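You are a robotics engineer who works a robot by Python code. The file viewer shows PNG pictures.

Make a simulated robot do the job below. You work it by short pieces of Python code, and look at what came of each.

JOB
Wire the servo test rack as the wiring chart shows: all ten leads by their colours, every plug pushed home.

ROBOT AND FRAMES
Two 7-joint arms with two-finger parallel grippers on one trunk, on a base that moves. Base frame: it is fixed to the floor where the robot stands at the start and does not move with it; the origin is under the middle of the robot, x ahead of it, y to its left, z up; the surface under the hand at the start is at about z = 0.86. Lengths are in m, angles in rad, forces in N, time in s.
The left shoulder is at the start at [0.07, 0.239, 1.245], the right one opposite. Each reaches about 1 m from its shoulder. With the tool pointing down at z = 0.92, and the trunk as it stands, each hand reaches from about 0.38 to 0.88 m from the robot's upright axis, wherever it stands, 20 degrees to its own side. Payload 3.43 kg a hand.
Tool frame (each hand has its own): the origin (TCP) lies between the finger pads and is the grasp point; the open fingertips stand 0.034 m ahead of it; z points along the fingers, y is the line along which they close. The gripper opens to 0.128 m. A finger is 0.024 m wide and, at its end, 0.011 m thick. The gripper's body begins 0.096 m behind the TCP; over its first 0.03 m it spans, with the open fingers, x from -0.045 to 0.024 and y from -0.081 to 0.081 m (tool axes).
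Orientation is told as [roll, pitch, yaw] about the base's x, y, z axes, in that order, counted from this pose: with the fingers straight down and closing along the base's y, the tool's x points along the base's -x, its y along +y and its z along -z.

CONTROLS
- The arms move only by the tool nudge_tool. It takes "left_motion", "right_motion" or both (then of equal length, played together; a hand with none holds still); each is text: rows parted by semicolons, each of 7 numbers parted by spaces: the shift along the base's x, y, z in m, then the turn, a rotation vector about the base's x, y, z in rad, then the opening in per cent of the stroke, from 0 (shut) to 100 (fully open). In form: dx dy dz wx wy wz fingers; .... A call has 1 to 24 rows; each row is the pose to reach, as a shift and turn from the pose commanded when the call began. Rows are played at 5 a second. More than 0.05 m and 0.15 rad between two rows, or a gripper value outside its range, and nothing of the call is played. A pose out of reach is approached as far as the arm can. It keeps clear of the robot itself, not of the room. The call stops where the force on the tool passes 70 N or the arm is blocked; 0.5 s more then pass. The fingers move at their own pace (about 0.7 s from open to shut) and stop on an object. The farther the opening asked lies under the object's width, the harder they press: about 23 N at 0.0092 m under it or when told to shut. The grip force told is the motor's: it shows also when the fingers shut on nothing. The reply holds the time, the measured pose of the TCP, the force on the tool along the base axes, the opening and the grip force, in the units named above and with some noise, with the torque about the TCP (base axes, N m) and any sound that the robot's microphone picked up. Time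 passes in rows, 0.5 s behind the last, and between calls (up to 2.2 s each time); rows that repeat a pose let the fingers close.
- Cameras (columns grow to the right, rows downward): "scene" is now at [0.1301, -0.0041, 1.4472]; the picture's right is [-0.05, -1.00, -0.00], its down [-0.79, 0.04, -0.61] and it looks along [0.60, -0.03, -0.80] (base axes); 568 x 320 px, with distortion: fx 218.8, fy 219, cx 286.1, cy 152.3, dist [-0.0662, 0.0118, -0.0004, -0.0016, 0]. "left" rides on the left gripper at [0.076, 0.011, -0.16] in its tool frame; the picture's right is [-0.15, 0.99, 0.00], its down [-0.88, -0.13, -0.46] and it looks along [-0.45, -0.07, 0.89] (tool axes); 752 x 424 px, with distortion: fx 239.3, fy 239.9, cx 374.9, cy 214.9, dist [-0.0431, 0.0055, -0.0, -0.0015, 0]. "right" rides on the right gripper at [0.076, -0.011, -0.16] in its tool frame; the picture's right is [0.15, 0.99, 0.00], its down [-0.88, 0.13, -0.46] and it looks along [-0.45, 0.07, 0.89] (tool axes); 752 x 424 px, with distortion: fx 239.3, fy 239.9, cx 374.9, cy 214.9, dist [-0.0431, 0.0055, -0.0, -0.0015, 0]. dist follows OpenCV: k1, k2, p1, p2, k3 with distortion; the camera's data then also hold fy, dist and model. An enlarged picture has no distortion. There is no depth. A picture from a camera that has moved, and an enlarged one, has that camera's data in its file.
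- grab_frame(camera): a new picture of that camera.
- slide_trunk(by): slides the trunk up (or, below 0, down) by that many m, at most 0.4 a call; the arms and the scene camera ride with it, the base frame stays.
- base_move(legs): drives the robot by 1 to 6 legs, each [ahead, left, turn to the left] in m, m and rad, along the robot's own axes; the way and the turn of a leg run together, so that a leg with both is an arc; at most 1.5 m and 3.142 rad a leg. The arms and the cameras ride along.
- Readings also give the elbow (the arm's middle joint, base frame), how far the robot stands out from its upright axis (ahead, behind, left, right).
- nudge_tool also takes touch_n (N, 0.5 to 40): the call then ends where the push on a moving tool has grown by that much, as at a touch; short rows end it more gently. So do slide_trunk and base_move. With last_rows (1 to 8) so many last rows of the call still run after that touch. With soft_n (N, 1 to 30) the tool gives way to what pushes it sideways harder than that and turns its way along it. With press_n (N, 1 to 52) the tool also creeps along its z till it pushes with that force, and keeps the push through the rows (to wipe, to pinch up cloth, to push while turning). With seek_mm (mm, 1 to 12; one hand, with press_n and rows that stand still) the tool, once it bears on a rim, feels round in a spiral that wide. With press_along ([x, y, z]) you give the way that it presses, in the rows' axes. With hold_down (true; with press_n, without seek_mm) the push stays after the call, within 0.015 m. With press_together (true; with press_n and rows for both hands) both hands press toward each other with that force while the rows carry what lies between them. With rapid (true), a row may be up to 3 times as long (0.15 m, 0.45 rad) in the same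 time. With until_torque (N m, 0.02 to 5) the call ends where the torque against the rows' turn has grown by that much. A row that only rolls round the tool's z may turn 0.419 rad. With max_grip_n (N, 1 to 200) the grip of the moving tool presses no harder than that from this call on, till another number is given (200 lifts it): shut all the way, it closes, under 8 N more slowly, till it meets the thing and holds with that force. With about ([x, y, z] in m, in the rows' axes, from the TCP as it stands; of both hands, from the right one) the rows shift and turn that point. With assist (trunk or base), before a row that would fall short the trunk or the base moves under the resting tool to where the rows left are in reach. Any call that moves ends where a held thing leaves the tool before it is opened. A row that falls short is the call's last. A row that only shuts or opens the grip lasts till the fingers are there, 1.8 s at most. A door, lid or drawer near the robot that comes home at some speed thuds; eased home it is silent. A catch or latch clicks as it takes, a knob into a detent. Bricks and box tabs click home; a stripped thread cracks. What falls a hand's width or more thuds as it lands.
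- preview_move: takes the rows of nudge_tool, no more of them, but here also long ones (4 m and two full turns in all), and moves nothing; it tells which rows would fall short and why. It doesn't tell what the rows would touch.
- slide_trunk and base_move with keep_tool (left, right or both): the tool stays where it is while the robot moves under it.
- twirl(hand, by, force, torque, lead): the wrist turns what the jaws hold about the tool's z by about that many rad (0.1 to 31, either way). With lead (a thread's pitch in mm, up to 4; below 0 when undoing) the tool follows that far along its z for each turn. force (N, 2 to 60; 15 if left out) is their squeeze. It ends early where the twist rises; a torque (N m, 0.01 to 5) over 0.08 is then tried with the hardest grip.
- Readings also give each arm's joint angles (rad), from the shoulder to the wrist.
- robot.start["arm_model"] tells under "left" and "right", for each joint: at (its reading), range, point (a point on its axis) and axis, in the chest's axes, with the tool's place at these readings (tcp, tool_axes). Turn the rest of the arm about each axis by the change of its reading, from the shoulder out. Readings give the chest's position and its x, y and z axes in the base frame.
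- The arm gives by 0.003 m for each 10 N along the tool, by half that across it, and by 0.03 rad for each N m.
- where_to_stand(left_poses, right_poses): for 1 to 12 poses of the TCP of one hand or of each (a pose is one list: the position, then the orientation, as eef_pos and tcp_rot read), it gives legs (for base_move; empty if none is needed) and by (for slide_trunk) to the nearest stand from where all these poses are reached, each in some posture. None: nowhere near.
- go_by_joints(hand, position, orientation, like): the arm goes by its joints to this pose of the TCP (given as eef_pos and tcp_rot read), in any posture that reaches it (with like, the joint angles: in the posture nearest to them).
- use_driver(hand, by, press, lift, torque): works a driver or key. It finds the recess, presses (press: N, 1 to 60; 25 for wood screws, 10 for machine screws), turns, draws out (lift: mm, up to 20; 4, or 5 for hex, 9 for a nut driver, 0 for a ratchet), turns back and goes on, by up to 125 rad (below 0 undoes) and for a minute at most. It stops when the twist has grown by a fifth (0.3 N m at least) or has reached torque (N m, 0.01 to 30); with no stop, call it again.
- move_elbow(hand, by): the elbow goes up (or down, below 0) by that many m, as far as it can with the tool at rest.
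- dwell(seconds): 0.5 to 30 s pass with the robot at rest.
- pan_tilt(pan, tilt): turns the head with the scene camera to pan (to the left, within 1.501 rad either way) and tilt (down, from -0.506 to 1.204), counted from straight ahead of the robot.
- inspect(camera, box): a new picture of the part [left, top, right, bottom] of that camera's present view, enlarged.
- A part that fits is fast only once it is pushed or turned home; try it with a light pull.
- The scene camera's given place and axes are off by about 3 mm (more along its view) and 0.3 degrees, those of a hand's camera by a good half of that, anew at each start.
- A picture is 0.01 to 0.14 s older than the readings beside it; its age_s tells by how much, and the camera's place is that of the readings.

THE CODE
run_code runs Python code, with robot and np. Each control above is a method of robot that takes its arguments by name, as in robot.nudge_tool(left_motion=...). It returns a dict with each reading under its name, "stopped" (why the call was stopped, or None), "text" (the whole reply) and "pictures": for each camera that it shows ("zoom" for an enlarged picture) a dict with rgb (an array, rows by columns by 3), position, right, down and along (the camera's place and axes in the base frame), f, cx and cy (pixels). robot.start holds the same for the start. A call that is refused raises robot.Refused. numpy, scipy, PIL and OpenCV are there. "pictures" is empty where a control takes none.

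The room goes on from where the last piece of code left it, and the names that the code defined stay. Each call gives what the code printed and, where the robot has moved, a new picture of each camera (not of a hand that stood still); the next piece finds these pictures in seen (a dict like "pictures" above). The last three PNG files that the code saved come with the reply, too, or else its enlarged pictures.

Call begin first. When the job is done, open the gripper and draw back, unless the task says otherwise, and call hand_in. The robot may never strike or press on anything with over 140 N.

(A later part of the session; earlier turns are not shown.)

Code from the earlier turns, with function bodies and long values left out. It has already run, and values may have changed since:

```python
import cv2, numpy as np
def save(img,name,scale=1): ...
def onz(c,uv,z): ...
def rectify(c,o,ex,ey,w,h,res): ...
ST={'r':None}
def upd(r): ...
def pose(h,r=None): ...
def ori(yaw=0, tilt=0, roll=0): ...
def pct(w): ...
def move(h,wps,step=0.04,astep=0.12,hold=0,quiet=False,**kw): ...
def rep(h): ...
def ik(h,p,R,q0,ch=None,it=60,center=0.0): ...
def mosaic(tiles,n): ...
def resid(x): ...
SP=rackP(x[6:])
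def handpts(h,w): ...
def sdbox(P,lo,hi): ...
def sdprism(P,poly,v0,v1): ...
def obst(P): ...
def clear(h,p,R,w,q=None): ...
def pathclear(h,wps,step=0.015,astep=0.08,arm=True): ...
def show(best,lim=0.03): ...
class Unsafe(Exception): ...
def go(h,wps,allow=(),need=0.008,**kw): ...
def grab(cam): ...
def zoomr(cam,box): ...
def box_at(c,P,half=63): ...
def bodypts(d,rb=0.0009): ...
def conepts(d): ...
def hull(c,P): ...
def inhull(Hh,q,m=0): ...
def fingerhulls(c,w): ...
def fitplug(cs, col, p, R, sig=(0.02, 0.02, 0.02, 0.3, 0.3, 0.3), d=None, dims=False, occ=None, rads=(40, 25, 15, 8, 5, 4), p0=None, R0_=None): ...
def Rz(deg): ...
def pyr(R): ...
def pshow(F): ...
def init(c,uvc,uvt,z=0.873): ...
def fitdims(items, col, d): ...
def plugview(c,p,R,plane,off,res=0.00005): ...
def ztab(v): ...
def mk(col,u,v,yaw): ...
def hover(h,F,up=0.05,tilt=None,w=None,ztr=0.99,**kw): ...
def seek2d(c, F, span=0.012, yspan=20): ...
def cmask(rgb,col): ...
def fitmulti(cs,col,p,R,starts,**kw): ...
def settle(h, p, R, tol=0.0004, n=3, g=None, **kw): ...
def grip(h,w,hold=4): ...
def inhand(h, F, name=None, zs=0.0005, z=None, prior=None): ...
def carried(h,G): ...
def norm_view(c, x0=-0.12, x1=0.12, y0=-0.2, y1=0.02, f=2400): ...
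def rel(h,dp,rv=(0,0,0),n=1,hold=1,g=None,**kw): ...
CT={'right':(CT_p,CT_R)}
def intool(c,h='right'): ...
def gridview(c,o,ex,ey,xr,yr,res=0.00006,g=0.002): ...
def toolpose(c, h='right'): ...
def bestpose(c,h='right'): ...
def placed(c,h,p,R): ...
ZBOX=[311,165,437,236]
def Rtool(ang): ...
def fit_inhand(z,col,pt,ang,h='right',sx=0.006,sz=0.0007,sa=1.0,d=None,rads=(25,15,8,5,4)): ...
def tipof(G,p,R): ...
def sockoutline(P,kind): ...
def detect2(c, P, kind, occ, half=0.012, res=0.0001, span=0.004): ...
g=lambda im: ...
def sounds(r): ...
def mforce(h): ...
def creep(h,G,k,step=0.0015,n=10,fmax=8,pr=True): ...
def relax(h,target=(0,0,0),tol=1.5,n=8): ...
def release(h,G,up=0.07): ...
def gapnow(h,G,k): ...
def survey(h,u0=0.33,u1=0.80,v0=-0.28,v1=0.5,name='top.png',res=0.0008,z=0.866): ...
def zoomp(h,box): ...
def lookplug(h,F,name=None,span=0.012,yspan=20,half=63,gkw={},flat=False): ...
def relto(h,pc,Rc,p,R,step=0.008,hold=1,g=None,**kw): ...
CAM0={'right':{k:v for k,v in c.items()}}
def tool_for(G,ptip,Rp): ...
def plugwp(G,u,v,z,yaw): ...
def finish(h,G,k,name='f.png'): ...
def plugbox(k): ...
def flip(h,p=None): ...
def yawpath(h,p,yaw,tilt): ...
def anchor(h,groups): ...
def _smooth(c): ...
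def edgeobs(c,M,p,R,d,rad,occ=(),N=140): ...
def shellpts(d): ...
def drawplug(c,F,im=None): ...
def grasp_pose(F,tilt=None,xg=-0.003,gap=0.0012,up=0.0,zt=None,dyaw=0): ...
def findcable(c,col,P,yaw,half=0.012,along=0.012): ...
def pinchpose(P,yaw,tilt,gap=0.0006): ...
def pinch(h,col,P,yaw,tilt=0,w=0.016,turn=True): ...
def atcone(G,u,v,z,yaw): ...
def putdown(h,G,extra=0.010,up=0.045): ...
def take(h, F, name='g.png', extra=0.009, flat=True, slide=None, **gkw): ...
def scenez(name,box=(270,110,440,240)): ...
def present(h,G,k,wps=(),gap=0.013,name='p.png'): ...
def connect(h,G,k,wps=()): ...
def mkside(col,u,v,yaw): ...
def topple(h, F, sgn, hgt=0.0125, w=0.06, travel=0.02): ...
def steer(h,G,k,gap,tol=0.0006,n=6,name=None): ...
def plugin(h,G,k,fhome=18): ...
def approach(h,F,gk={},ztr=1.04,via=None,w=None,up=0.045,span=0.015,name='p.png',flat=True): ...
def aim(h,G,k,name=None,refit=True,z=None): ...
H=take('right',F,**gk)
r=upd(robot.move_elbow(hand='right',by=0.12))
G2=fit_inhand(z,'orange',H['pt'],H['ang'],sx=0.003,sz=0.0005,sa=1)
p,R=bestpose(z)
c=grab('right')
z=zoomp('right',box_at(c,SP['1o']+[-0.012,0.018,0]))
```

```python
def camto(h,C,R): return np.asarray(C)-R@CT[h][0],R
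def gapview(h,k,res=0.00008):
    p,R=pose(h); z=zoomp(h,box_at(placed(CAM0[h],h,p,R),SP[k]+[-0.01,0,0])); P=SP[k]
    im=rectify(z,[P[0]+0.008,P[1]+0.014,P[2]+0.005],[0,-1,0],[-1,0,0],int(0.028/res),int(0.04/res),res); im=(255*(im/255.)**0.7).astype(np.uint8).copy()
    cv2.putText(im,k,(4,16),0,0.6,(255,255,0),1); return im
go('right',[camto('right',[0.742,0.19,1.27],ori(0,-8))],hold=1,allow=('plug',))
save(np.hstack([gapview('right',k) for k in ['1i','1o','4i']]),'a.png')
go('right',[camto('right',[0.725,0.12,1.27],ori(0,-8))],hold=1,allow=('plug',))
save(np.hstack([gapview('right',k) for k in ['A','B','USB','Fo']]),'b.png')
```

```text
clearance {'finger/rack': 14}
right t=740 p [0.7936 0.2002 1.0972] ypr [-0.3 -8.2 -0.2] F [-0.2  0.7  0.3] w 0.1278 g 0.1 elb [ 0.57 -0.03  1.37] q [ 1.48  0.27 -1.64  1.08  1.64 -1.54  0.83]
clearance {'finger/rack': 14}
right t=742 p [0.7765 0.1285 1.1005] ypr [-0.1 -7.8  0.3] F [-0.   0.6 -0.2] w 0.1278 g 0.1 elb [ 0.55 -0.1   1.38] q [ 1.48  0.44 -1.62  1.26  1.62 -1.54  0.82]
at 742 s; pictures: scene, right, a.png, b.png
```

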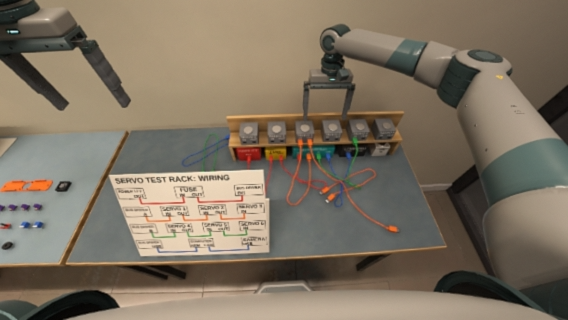

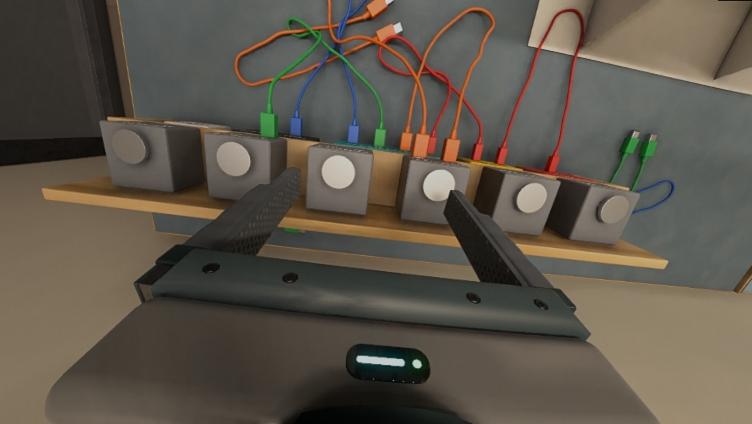

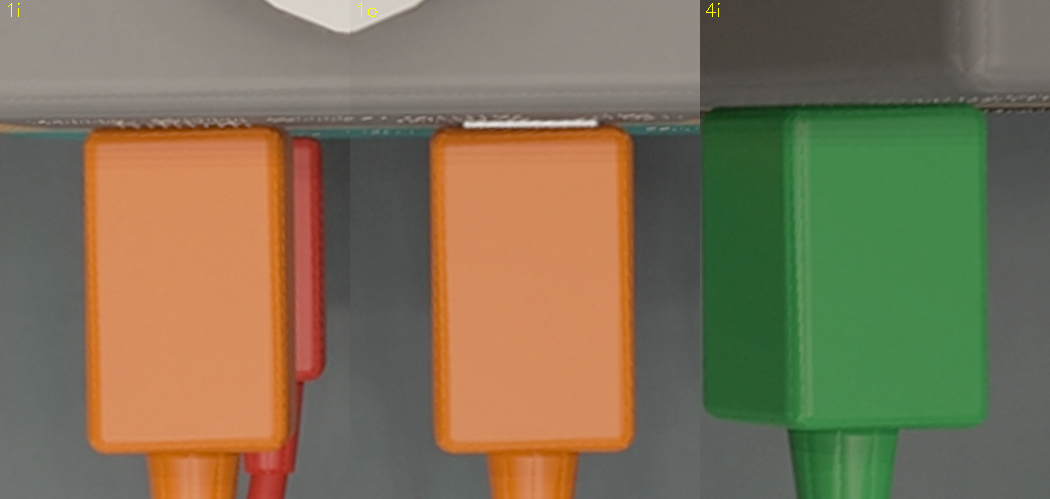

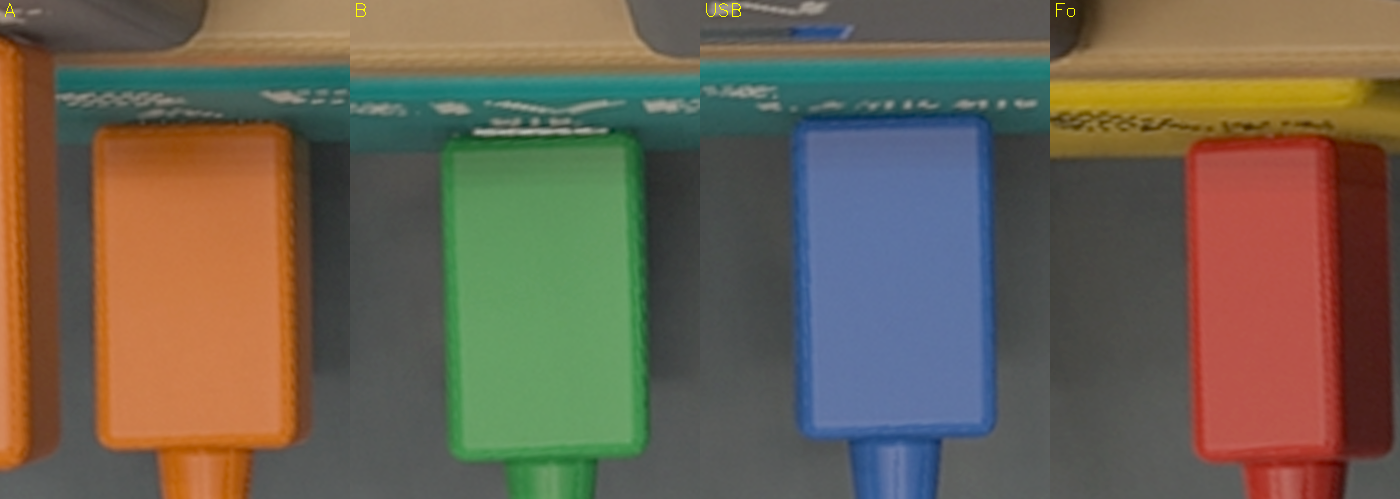

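```python
SP['B']=np.array([0.7459,0.1343,0.8884])
go('right',[([0.70,0.08,1.12],ori(0,0)),([0.56,-0.06,1.04],ori(40,0))],hold=0,allow=('plug',),quiet=True)
S=grab('scene'); a=onz(S,(393,229),0.868); b=onz(S,(399,231),0.868); print(a,b)
F=mk('orange',0.43,-0.095,80)   # reversed: the body is symmetric
gk=dict(tilt=0,xg=0.0,gap=0.0015)
p,R=grasp_pose(F,up=0.045,**gk)
go('right',[(p+[0.02,0,0.02],R,pct(0.04)),(p,R)],hold=1,allow=('table',))
F=lookplug('right',mk('orange',0.43,-0.095,-100),'p.png',flat=True,span=0.025,yspan=28)
```

```text
[ 0.43436737 -0.09524695  0.868     ] [ 0.42611464 -0.11453353  0.868     ]
clearance {}
right t=746 p [ 0.4294 -0.0949  0.9436] ypr [80.   0.1  0.1] F [-0.3 -0.7 -0.2] w 0.0397 g 0.1 elb [ 0.29 -0.35  1.35] q [ 1.19  1.29 -1.96  2.26  0.95 -1.09 -0.24]
orange p [ 0.4287 -0.0897  0.868 ] yaw/up/roll [-105.9    0.     0.3] n 106 inl 102 rms 0.50
at 746 s; pictures: scene, right, p.png
```

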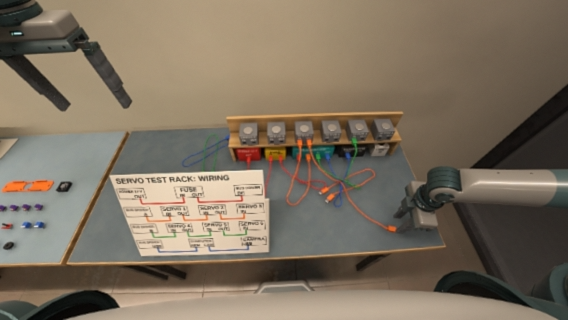

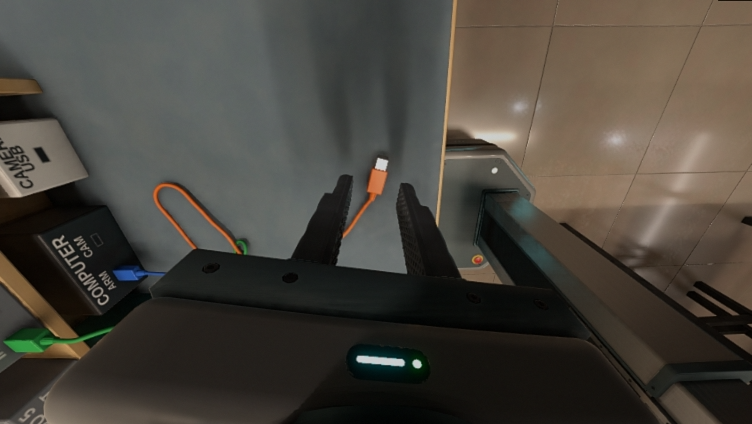

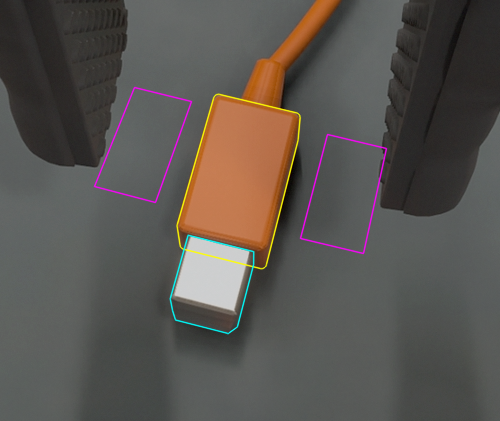

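```python
src24='''
def grabrough(h,F,extra=0.010,**gkw):
    p,R=grasp_pose(F,**gkw); relto(h,*F['cam']['tcp'],p+[0,0,0.012],R,step=0.012,g=pct(F['d'][1]+extra)); rel(h,[0,0,-0.012],n=4,hold=1,touch_n=5)
    move(h,[(None,None,0)],hold=4); pb,Rb=pose(h)
    return dict(col=F['col'],d=F['d'],pt=Rb.T@(F['p']-pb)*[1,0,1],Rt=R.T@Rz(pyr(F['R'])[0]))
'''
open('lib24.py','w').write(src24); exec(src24)
H=grabrough('right',F,tilt=0,xg=0.0,gap=0.0015,dyaw=180)
go('right',[plugwp(H,*w) for w in [(0.43,-0.09,0.885,254),(0.44,-0.04,0.90,215),(0.44,0.02,0.90,175),(0.44,0.07,0.89,140),(0.44,0.07,0.875,140)]],step=0.012,astep=0.08,hold=1,allow=('table',))
F=putdown('right',H)
scenez('s.png',(260,110,450,260))
```

```text
right t=751 p [ 0.4305 -0.0875  0.8983] ypr [74.1 -0.1 -0.1] F [0.1 0.3 0.6] w 0.015 g 23.4 elb [ 0.3  -0.34  1.32] q [ 1.09  1.22 -1.96  2.18  0.86 -1.03 -0.08]
clearance {'finger/table': 11}
right t=758 p [0.4424 0.0684 0.9045] ypr [-40.  -0.   0.] F [-0.2  0.7 -0.6] w 0.015 g 23.0 elb [ 0.37 -0.25  1.22] q [ 0.82  0.88 -1.6   2.24  0.81 -1.41  2.14]
STOPPED stopped in row 5 (right hand): the force on the tool changed by as much as was asked; the commanded pose now lies on the row's line, as far along as the tool got
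at 763 s; pictures: scene, right, s.png
```

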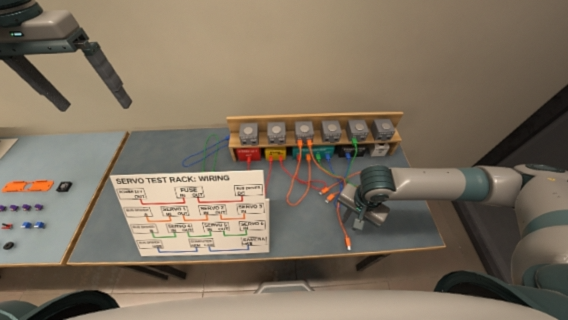

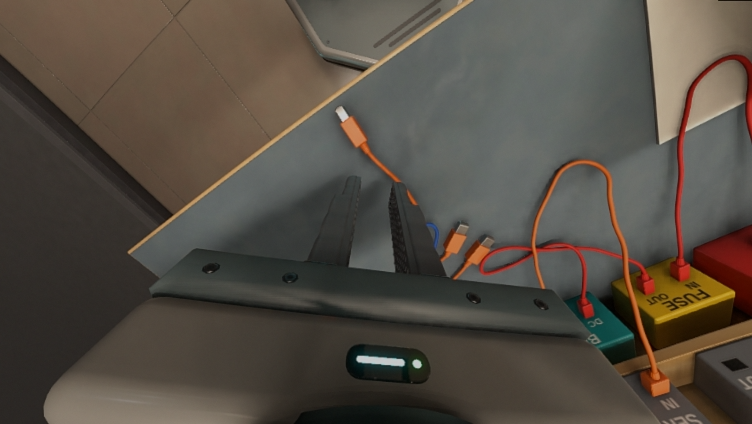

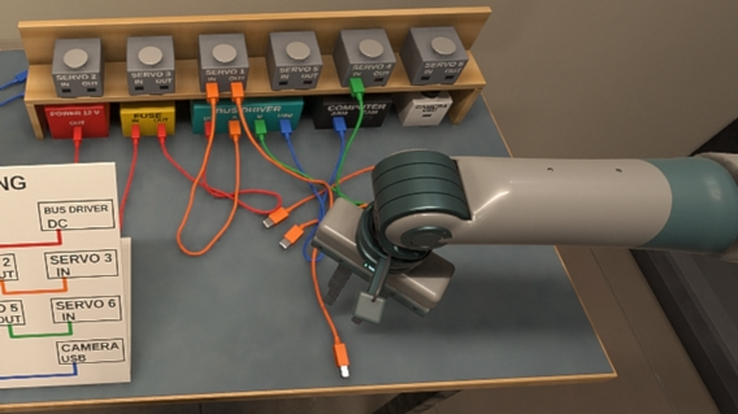

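```python
c=grab('right'); P=onz(c,(354,132),0.869); print(P)
z=zoomp('right',box_at(c,P)); ims=[]
for f in (mk,mkside):
    G=seek2d(z,f('orange',P[0],P[1],190),0.008,24); G=fitplug([z],'orange',G['p'],G['R'],d=G['d'],sig=(0.01,0.01,0.0006,0.01,0.01,0.3),rads=(15,10,6,4)); pshow(G); ims.append(drawplug(z,G)[:,176:576])
save(np.hstack(ims),'a.png')
```

```text
[0.39395339 0.07405618 0.869     ]
orange p [0.3936 0.0719 0.8671] yaw/up/roll [-178.8   -0.    -0. ] n 54 inl 51 rms 0.35
orange p [0.3933 0.0734 0.8688] yaw/up/roll [-178.9   -0.1   -0.5] n 109 inl 104 rms 0.45
at 763 s; pictures: a.png
```

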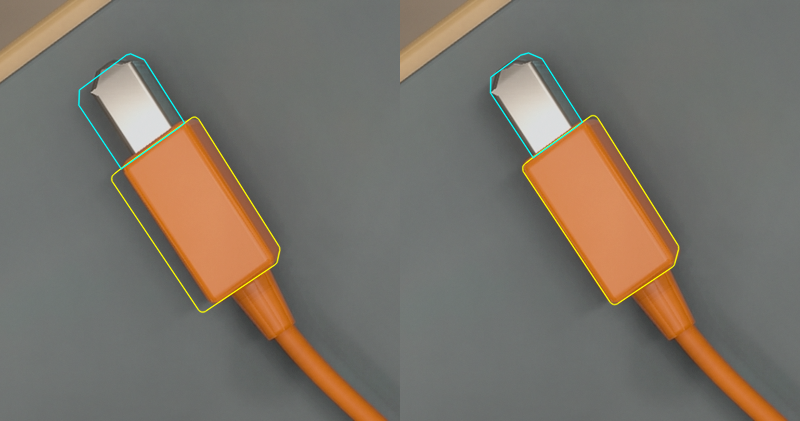

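```python
F=G
go('right',[([0.50,0.05,0.99],ori(0,0))],hold=0,allow=('table',),quiet=True)
r=upd(robot.base_move(legs=[[-0.05,0,0]])); print(r['robot x, y, heading'],r['stopped'])
r=upd(robot.move_elbow(hand='right',by=0.08))
F=approach('right',F,dict(tilt=0,xg=0),via=[0.45,0.07,0.98],w=0.05,up=0.04)
topple('right',F,-1,hgt=0.013,travel=0.024)
c=grab('right'); z=zoomp('right',box_at(c,[0.395,0.088,0.865])); save(z['rgb'][::-1,::-1],'raw.png')
```

```text
[0.1268, 0.2608, -0.336] None
right hand would fall short: row 5, 6 (row 5: joint 6, 7 at its end (1 is at the shoulder); short by 0.002 m and 1.065 rad; another posture of the arm reaches the last pose; with assist the robot looks for a place from which the rows are in reach)
Traceback (most recent call last):
  File "code101", line 6, in <module>
    F=approach('right',F,dict(tilt=0,xg=0),via=[0.45,0.07,0.98],w=0.05,up=0.04)
Unsafe: reach
at 768 s; pictures: scene, right, left
```

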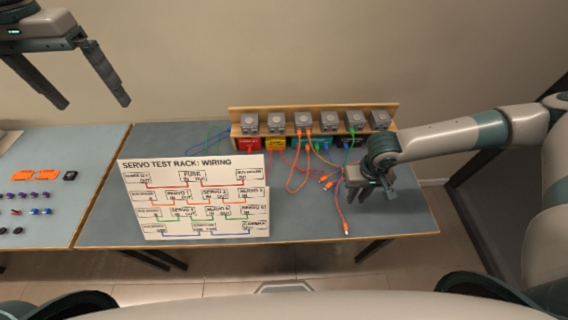

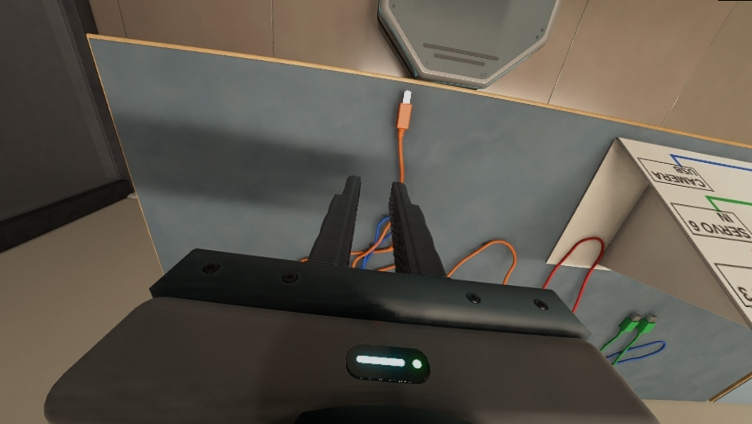

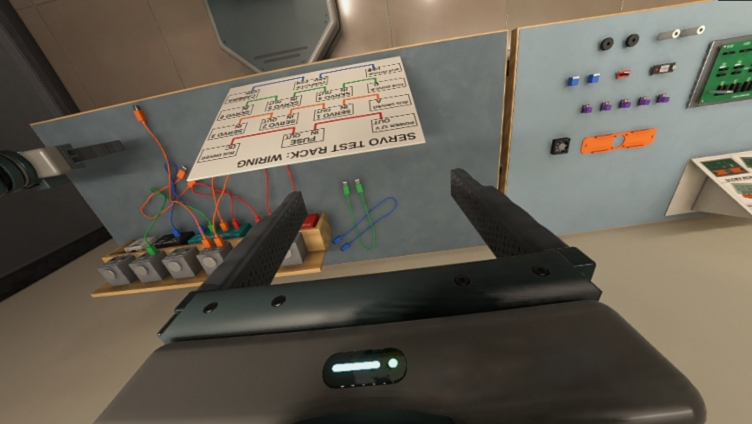

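```python
rep('right')
p,R=grasp_pose(F,tilt=0,xg=0,up=0.04); print(ik('right',p,R,[1.1,0.9,-1.8,2.3,1.0,-1.2,-1.6]))
go('right',[([0.47,0.06,0.98],ori(45,0),pct(0.05)),([0.47,0.07,0.98],ori(90,0))],hold=0,allow=('table',),quiet=True)
go('right',[([0.45,0.07,0.96],ori(135,0)),([0.43,0.07,0.95],ori(181,0)),(p,R)],hold=1,allow=('table',))
F=lookplug('right',F,'p.png',flat=True)
topple('right',F,-1,hgt=0.013,travel=0.024)
c=grab('right'); z=zoomp('right',box_at(c,[0.395,0.088,0.865])); save(z['rgb'][::-1,::-1],'raw.png')
```

```text
right t=768 p [0.4511 0.0511 0.9901] ypr [ 0.2 -0.1  0.1] F [-0.3 -0.1  0.8] w 0.0261 g 0.0 elb [ 0.4  -0.25  1.36] q [ 1.44  0.88 -2.04  2.26  1.12 -1.2   1.5 ]
(array([ 1.09969629,  0.86163745, -1.85724343,  2.30240945,  0.8942731 , -1.33216601, -1.58037071]), np.float64(1.8909069304619692e-05))
clearance {}
right t=776 p [0.3902 0.0743 0.9356] ypr [-179.1   -0.1   -0.2] F [0.1 0.4 1.1] w 0.05 g 0.0 elb [ 0.42 -0.22  1.33] q [ 1.36  0.77 -2.21  2.31  0.86 -1.14 -1.39]
orange p [0.3906 0.0742 0.8689] yaw/up/roll [-178.9   -0.    -0.4] n 126 inl 83 rms 0.72
off [ 3.1 -0.1  0.1]
at 780 s; pictures: scene, right, p.png, raw.png
```

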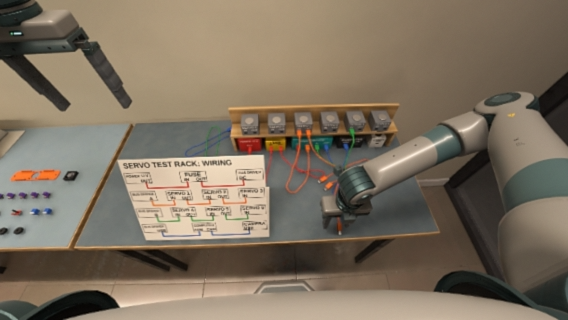

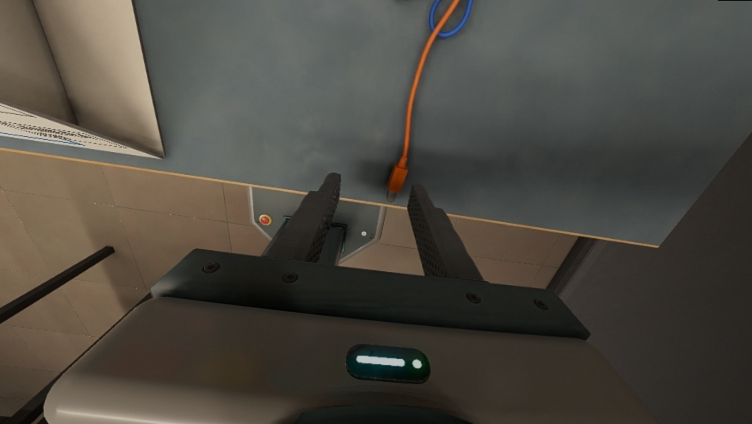

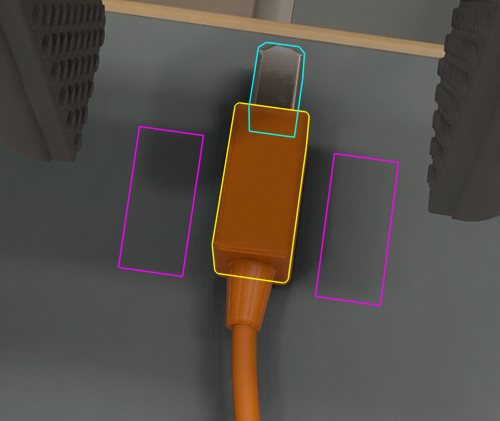

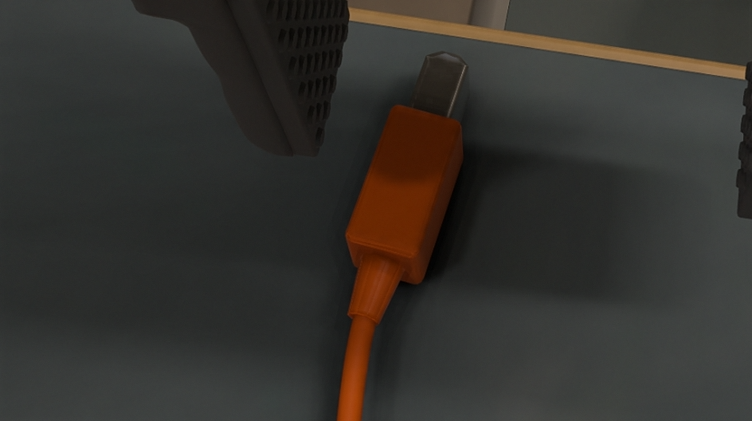

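```python
F=lookplug('right',mkside('orange',0.391,0.082,178),'p.png',flat=True)
topple('right',F,1,hgt=0.0135,travel=0.026)
c=grab('right'); z=zoomp('right',box_at(c,[0.395,0.07,0.865])); save(z['rgb'][::-1,::-1],'raw.png')
```

```text
orange p [0.3929 0.0949 0.8687] yaw/up/roll [173.4  -0.1  -0.4] n 126 inl 122 rms 0.50
off [ 1.4 -1.3  1. ]
at 786 s; pictures: scene, right, p.png, raw.png
```

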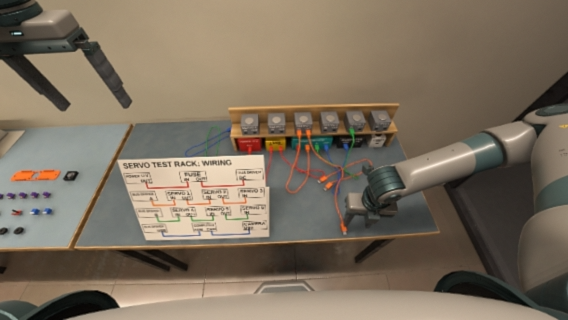

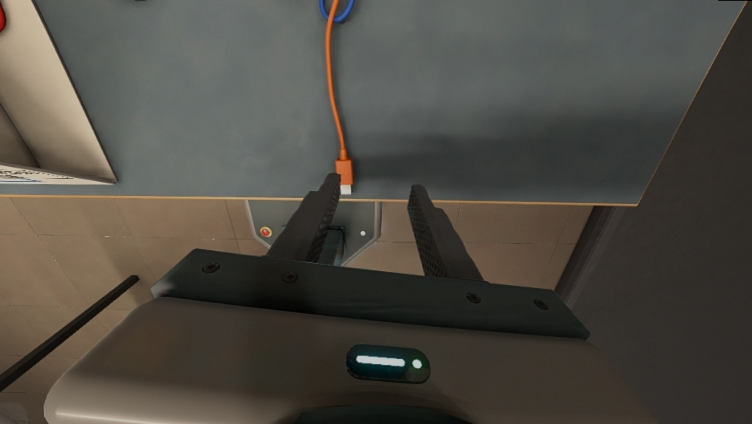

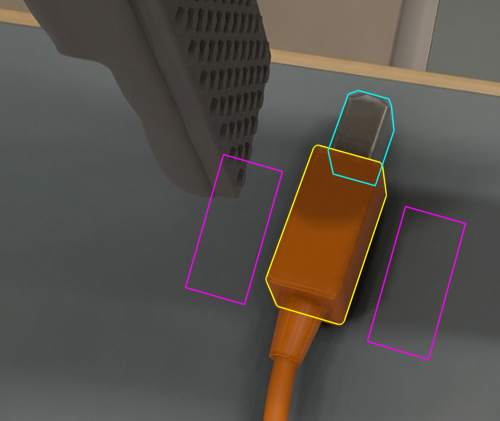

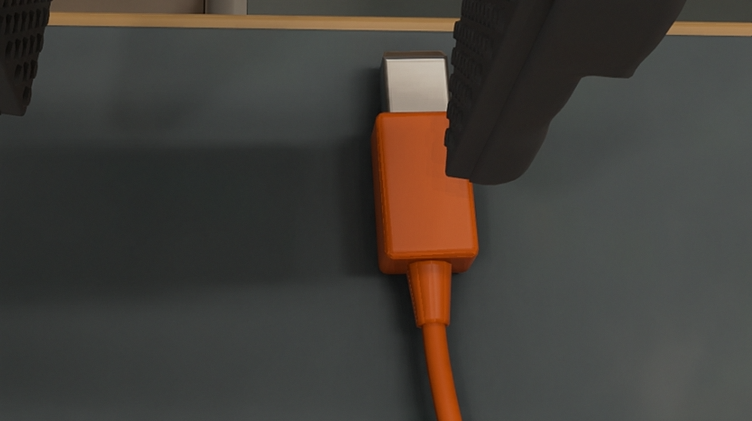

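```python
gk=dict(tilt=9)
F=lookplug('right',mk('orange',0.392,0.07,180),flat=True)
p,R=grasp_pose(F,up=0.04,**gk); go('right',[(p,R,pct(0.028))],hold=1,allow=('table',))
F=lookplug('right',F,'p.png',flat=True,gkw=gk)
H=take('right',F,**gk); print(H['ok'])
if H['ok']:
    go('right',[plugwp(H,*w) for w in [(0.395,0.07,0.89,185),(0.46,0.10,0.97,160),(0.53,0.16,1.04,115),(0.60,0.23,1.06,70),(0.66,0.34,1.04,45),(0.685,0.42,1.0,15),(0.69,0.427,0.995,0)]],step=0.015,astep=0.08,hold=2,allow=('table',))
    p,R=pose('right'); show(clear('right',p,R,0.016,np.array(ST['r']['right_joint angles'])),0.06)
    scenez('s.png',(200,90,400,240))
```

```text
orange p [0.3919 0.079  0.8672] yaw/up/roll [-177.4   -0.     0.1] n 95 inl 94 rms 0.31
clearance {}
right t=787 p [0.3999 0.0794 0.9368] ypr [-177.1    9.2   -0.1] F [ 0.  -0.1 -0.1] w 0.0278 g 0.1 elb [ 0.44 -0.21  1.35] q [ 1.41  0.72 -2.2   2.19  1.16 -1.08 -1.6 ]
orange p [0.392  0.0786 0.8672] yaw/up/roll [-177.7   -0.    -0.4] n 126 inl 126 rms 0.41
clearance {'finger/table': 2}
orange p [0.393  0.0793 0.8673] yaw/up/roll [-177.7   -0.    -0.3] n 127 inl 126 rms 0.47
F at table [0.  0.  0.6] width 0.015 grip 22.8 tip off aim mm [ 1.4 -2.3  0.5]
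in hand mm [-5.3  0.  32.5] ang 8.9 shift [0.5 0.1] nf/nr 52 26 rms 0.56
True
clearance {'finger/table': 14}
right t=804 p [0.6788 0.4293 1.0277] ypr [ 0.2  8.9 -0.2] F [-0.7 -0.5 -0.2] w 0.015 g 22.9 elb [0.52 0.12 1.34] q [ 1.4  -0.07 -1.76  1.19  1.31 -1.3   1.34]
clearance {'cam/chart': 44, 'finger/rack': 49}
at 804 s; pictures: scene, right, p.png, g.png, s.png
```

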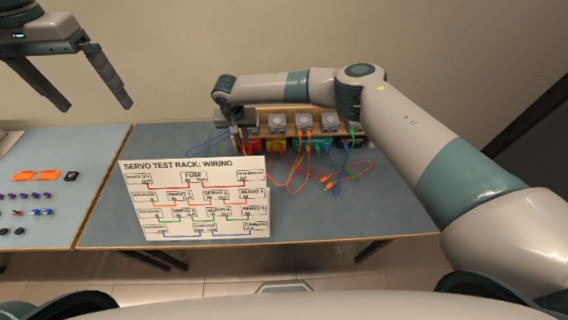

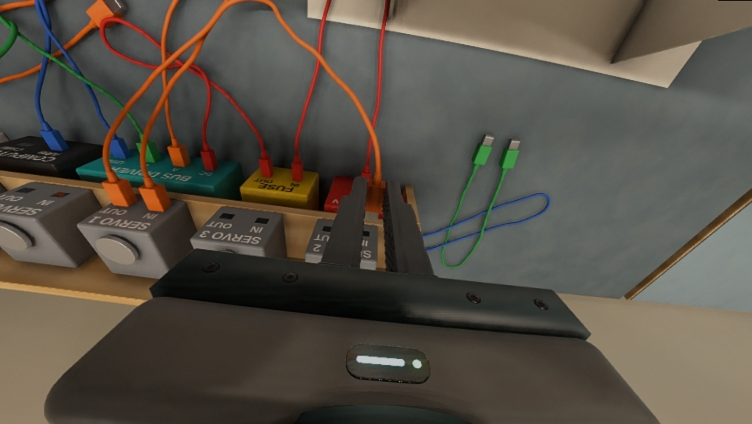

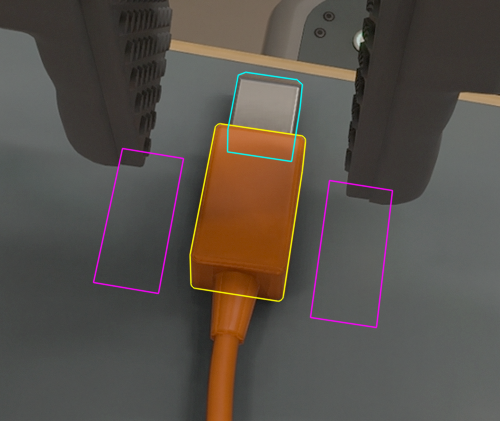

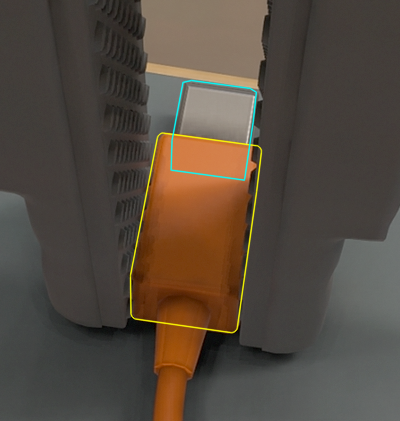

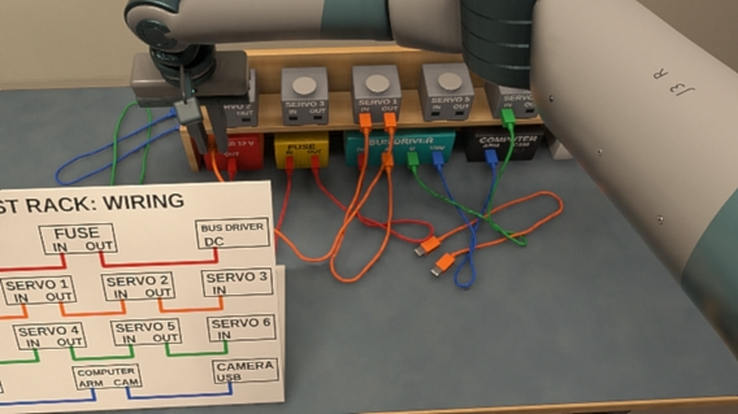

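```python
SP['2i']=np.array([0.744,0.4258,0.982]); SP['2o']=np.array([0.7442,0.3898,0.982]); SP['3i']=np.array([0.745,0.3202,0.9818])
ok=connect('right',H,'2i')
```

```text
clearance {}
right t=804 p [0.6974 0.4267 1.013 ] ypr [-0.3  8.7  0.3] F [ 0.2 -0.2  0.1] w 0.015 g 23.3 elb [0.51 0.13 1.33] q [ 1.37 -0.09 -1.76  1.1   1.31 -1.28  1.28]
in hand mm [-5.2  0.  32.4] ang 8.8 shift [-0.2  0.1] nf/nr 48 26 rms 0.49
2i gap 11.3  dv -1.1  dz 0.5 mm score 0.59 sock-model [ 0.3 -0.3] plug ypr [-0.3 -0.2  0.3] F [ 0.2 -0.2  0.1]
2i gap 5.0  dv -0.4  dz 0.9 mm score 0.48 sock-model [-1.1 -0.8] plug ypr [-0.4 -0.1  0.3] F [-0.3  0.8 -0.3]
2i gap 5.9  dv 0.9  dz 0.3 mm score 0.72 sock-model [-0.9 -0.1] plug ypr [-0.3 -0.1  0.2] F [ 0.1 -0.4  0.2]
2i gap 6.0  dv 0.1  dz -1.0 mm score 0.43 sock-model [-0.3 -0.9] plug ypr [-0.3 -0.1  0.3] F [-0.5 -0.5 -0.5]
gap:F  4.5:-0,-0,0 | 1.7:0,-1,0 | 0.1:-1,-1,-0 | -1.3:-3,-0,1 | -2.2:-2,-2,1 | -3.4:-5,-1,1 | -6.5:-4,-1,3 | -5.8:-7,-2,2
gap:F  -7.6:-11,-2,2 | -12.2:-8,-2,3 | -12.1:-9,-0,1 | -12.2:-13,-1,1 | -12.3:-18,-2,5 | -12.3:-23,-3,4
gap:F  -12.2:2,-1,2 | -12.2:5,0,1
gap:F  -12.2:1,0,1 | -12.2:-7,1,1 | -12.2:-14,-1,2
relaxed [1.  0.4 0.4]
right t=832 p [0.7092 0.4255 1.0832] ypr [-0.3  8.8  0.3] F [0.  0.  0.9] w 0.0232 g 0.1 elb [0.52 0.12 1.38] q [ 1.47 -0.07 -1.71  1.13  1.38 -1.35  1.26]
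orange p [0.7302 0.4249 0.9821] yaw/up/roll [ 0.   0.3 -1.3] n 107 inl 105 rms 0.46
at 832 s; pictures: scene, right, p.png, f.png
```

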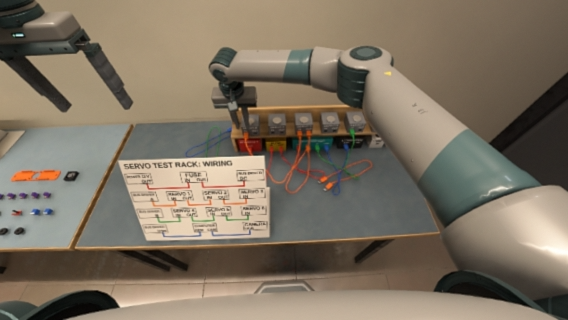

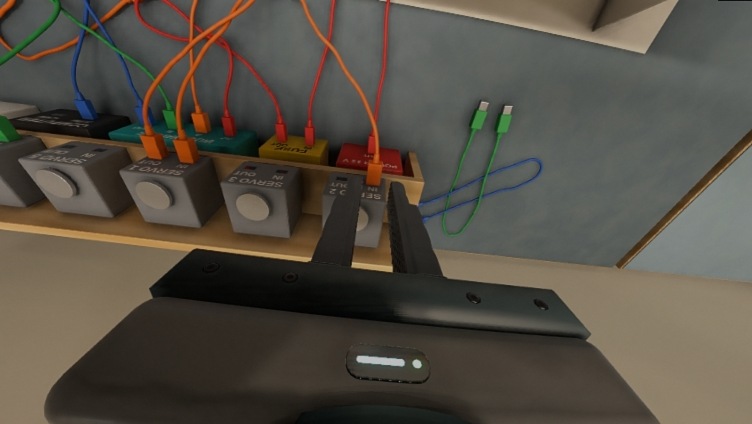

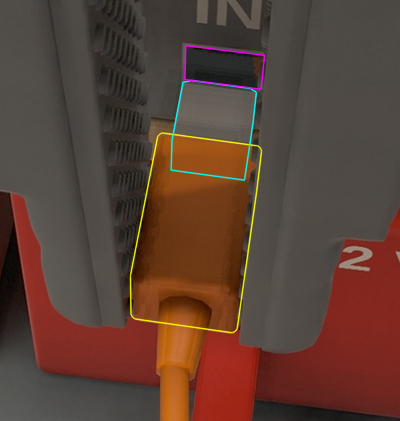

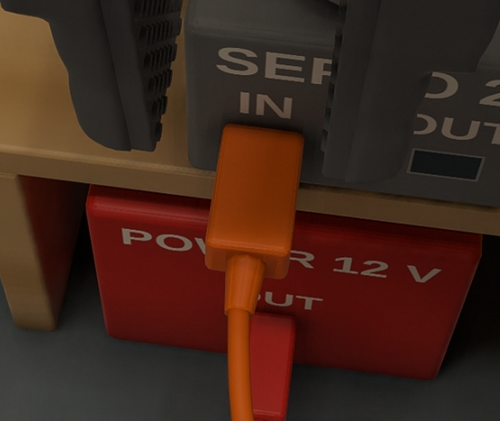

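```python
go('right',[([0.70,0.41,1.11],ori(0,0)),([0.66,0.15,1.11],ori(0,0)),([0.66,-0.08,1.06],ori(15,0),pct(0.05)),([0.675,-0.09,0.98],ori(25,0))],hold=1,allow=('plug',),step=0.03)
c=survey('right',u0=0.5,u1=0.76,v0=-0.2,v1=0.2,res=0.0004,z=0.863)
```

```text
clearance {}
right t=837 p [ 0.6743 -0.0902  0.9783] ypr [25.1 -0.3  0.1] F [ 0.2 -0.8 -0.2] w 0.05 g 0.1 elb [ 0.4  -0.25  1.34] q [ 1.34  0.86 -1.75  1.44  1.46 -1.2   0.19]
at 837 s; pictures: scene, right, top.png
```

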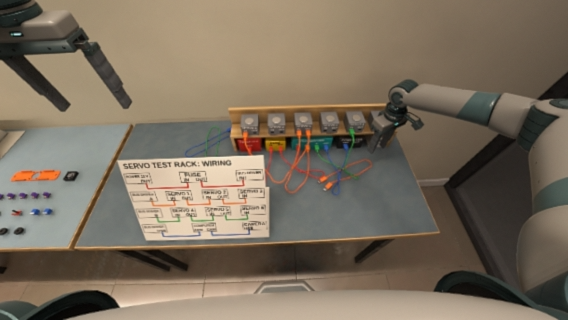

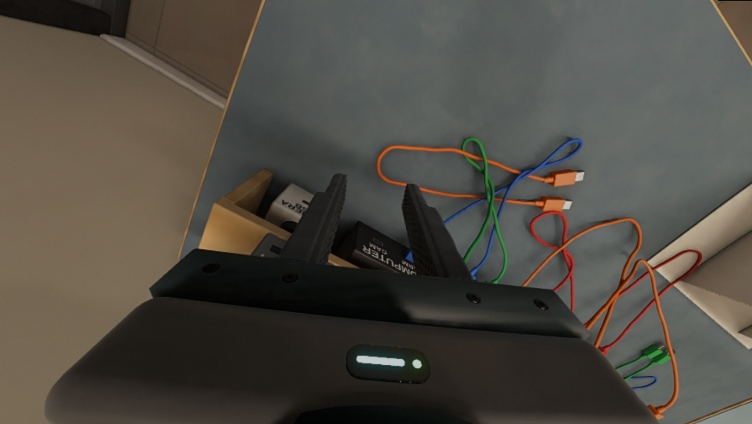

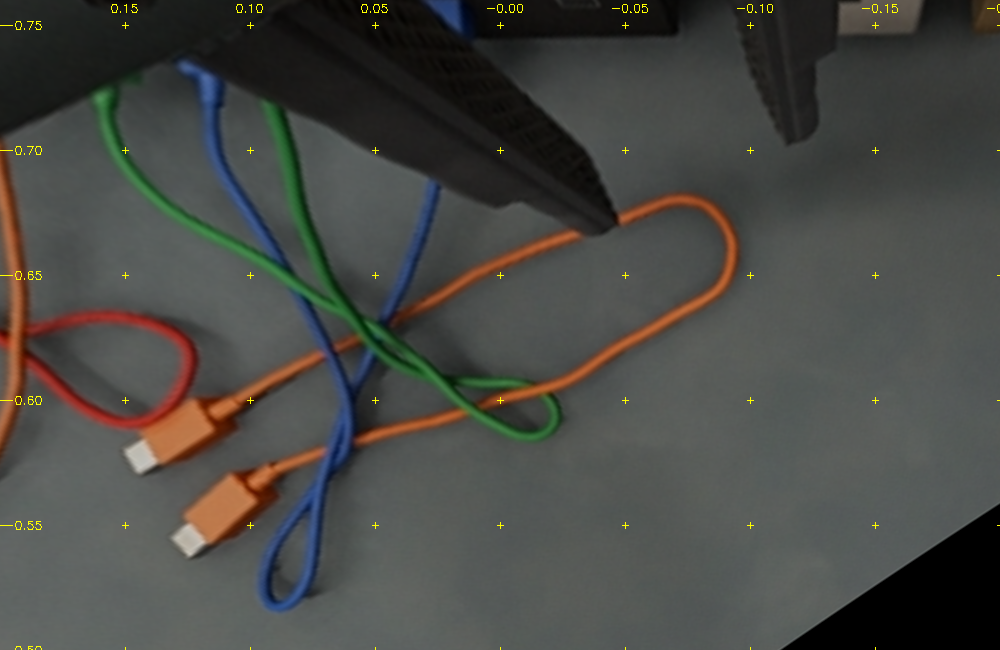

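```python
z=zoomp('right',box_at(c,[0.603,0.015,0.867])); save(z['rgb'][::-1,::-1],'a.png')
go('right',[([0.60,-0.08,0.98],ori(50,15),100),([0.58,0.0,0.97],ori(75,30))],hold=1,allow=('plug',))
c=grab('right'); z=zoomp('right',box_at(c,[0.603,0.015,0.867])); save(z['rgb'][::-1,::-1],'b.png')
```

```text
clearance {}
right t=840 p [ 0.5803 -0.0012  0.9699] ypr [75.  30.3  0.1] F [-0.2 -0.7 -0.8] w 0.1277 g 0.0 elb [ 0.31 -0.31  1.33] q [ 1.16  1.09 -1.69  1.79  1.64 -0.71 -0.76]
at 840 s; pictures: scene, right, a.png, b.png
```

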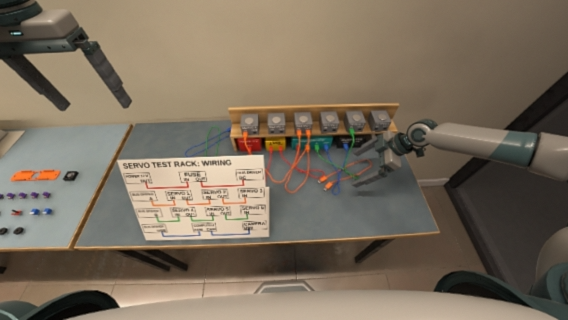

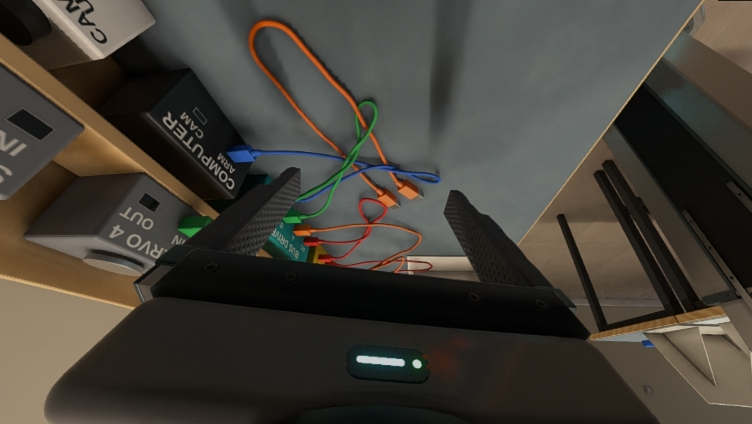

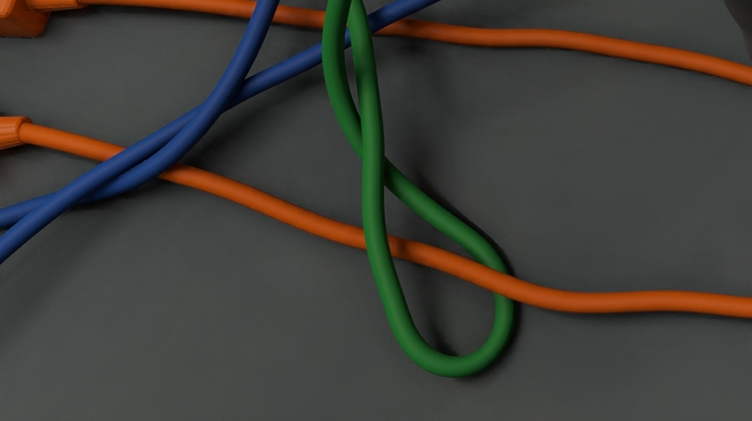

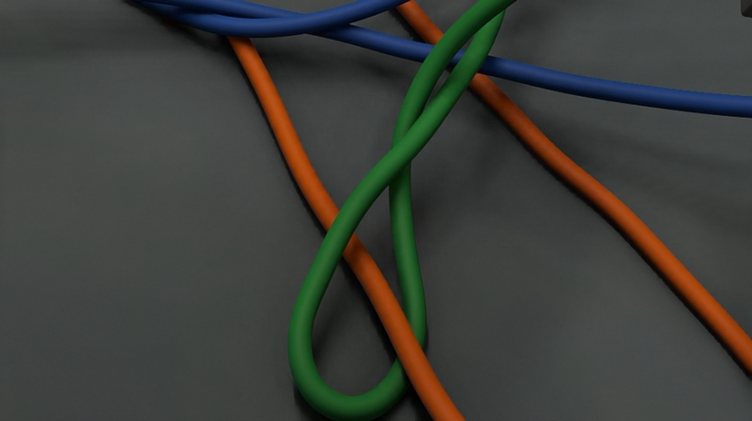

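```python
p,R=pinchpose([0.665,-0.092],15,0)
go('right',[([0.62,-0.07,0.98],ori(40,10),pct(0.016)),(p+[0,0,0.04],R)],hold=1,allow=('table','plug'))
pinch('right','orange',[0.665,-0.092],12,w=0.014)
rel('right',[0,0,0.008],n=2,hold=1)
for i in range(3):
    r=rel('right',[0.0,-0.03,0.002],n=8,hold=2,touch_n=2); print(pose('right')[0].round(3),mforce('right').round(1))
    if r['stopped']: break
scenez('s.png',(290,130,420,220))
```

```text
clearance {}
right t=843 p [ 0.6651 -0.0911  0.9393] ypr [14.8  0.1 -0.1] F [ 0.   0.5 -0.1] w 0.0161 g 0.1 elb [ 0.4  -0.24  1.33] q [ 1.27  0.85 -1.76  1.42  1.42 -1.14  0.38]
cable off 2.0 mm, turn -0.1, rows 121/121, width 4.6
STOPPED stopped in row 9 (right hand): the force on the tool changed by as much as was asked; the commanded pose now lies on the row's line, as far along as the tool got
F [ 0.  -0.3  0.7] tip above table -2.8
right t=848 p [ 0.6652 -0.0906  0.8935] ypr [12.2 -0.2 -0.1] F [-0.7 -0.1 -0.2] w 0.0033 g 22.8 elb [ 0.4  -0.23  1.3 ] q [ 1.2   0.8  -1.77  1.32  1.41 -1.06  0.39]
[ 0.665 -0.122  0.903] [-0.4  0.   0.1]
[ 0.667 -0.152  0.906] [-0.2 -0.3  0.2]
[ 0.666 -0.182  0.908] [-0.9  0.5  0.2]
at 855 s; pictures: scene, right, s.png
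```

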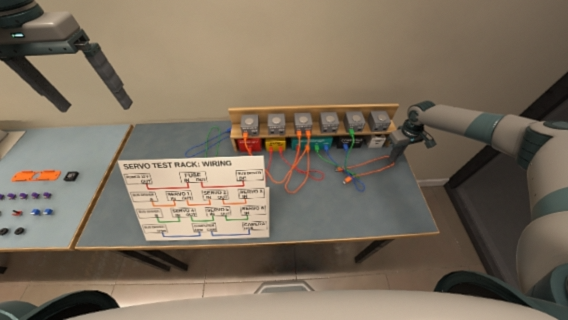

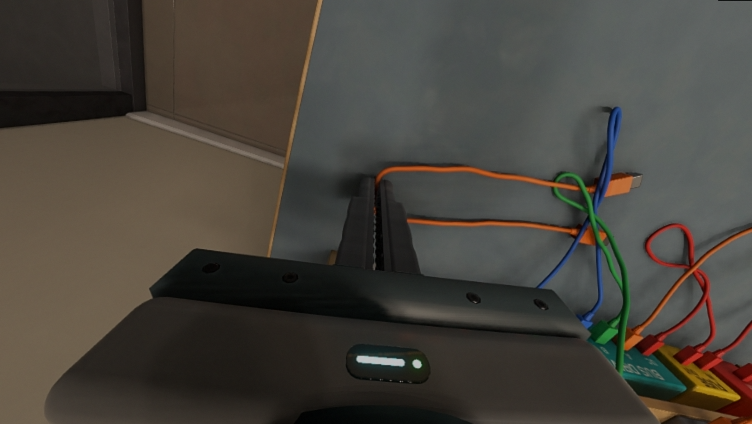

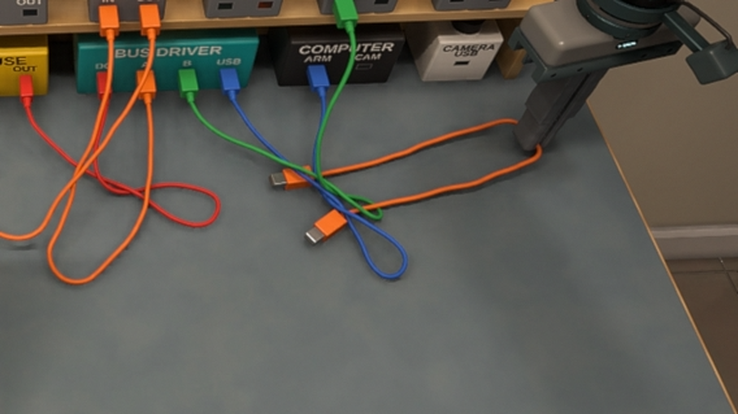

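```python
ims=[]
for i in range(4):
    r=rel('right',[-0.004,-0.02,0.0],n=6,hold=3,touch_n=1.8); print(pose('right')[0].round(3),mforce('right').round(1))
    ims.append(zoomr('scene',[315,145,410,198])['rgb'])
    if r['stopped'] or np.linalg.norm(mforce('right'))>1.5: break
save(mosaic(ims,2),'s.png')
```

```text
[ 0.661 -0.199  0.908] [-0.1  0.6  0. ]
[ 0.657 -0.22   0.908] [0.1 0.8 0. ]
[ 0.652 -0.241  0.91 ] [0.4 1.3 0.3]
[ 0.648 -0.262  0.908] [0.3 2.3 0.1]
at 863 s; pictures: scene, right, s.png
```

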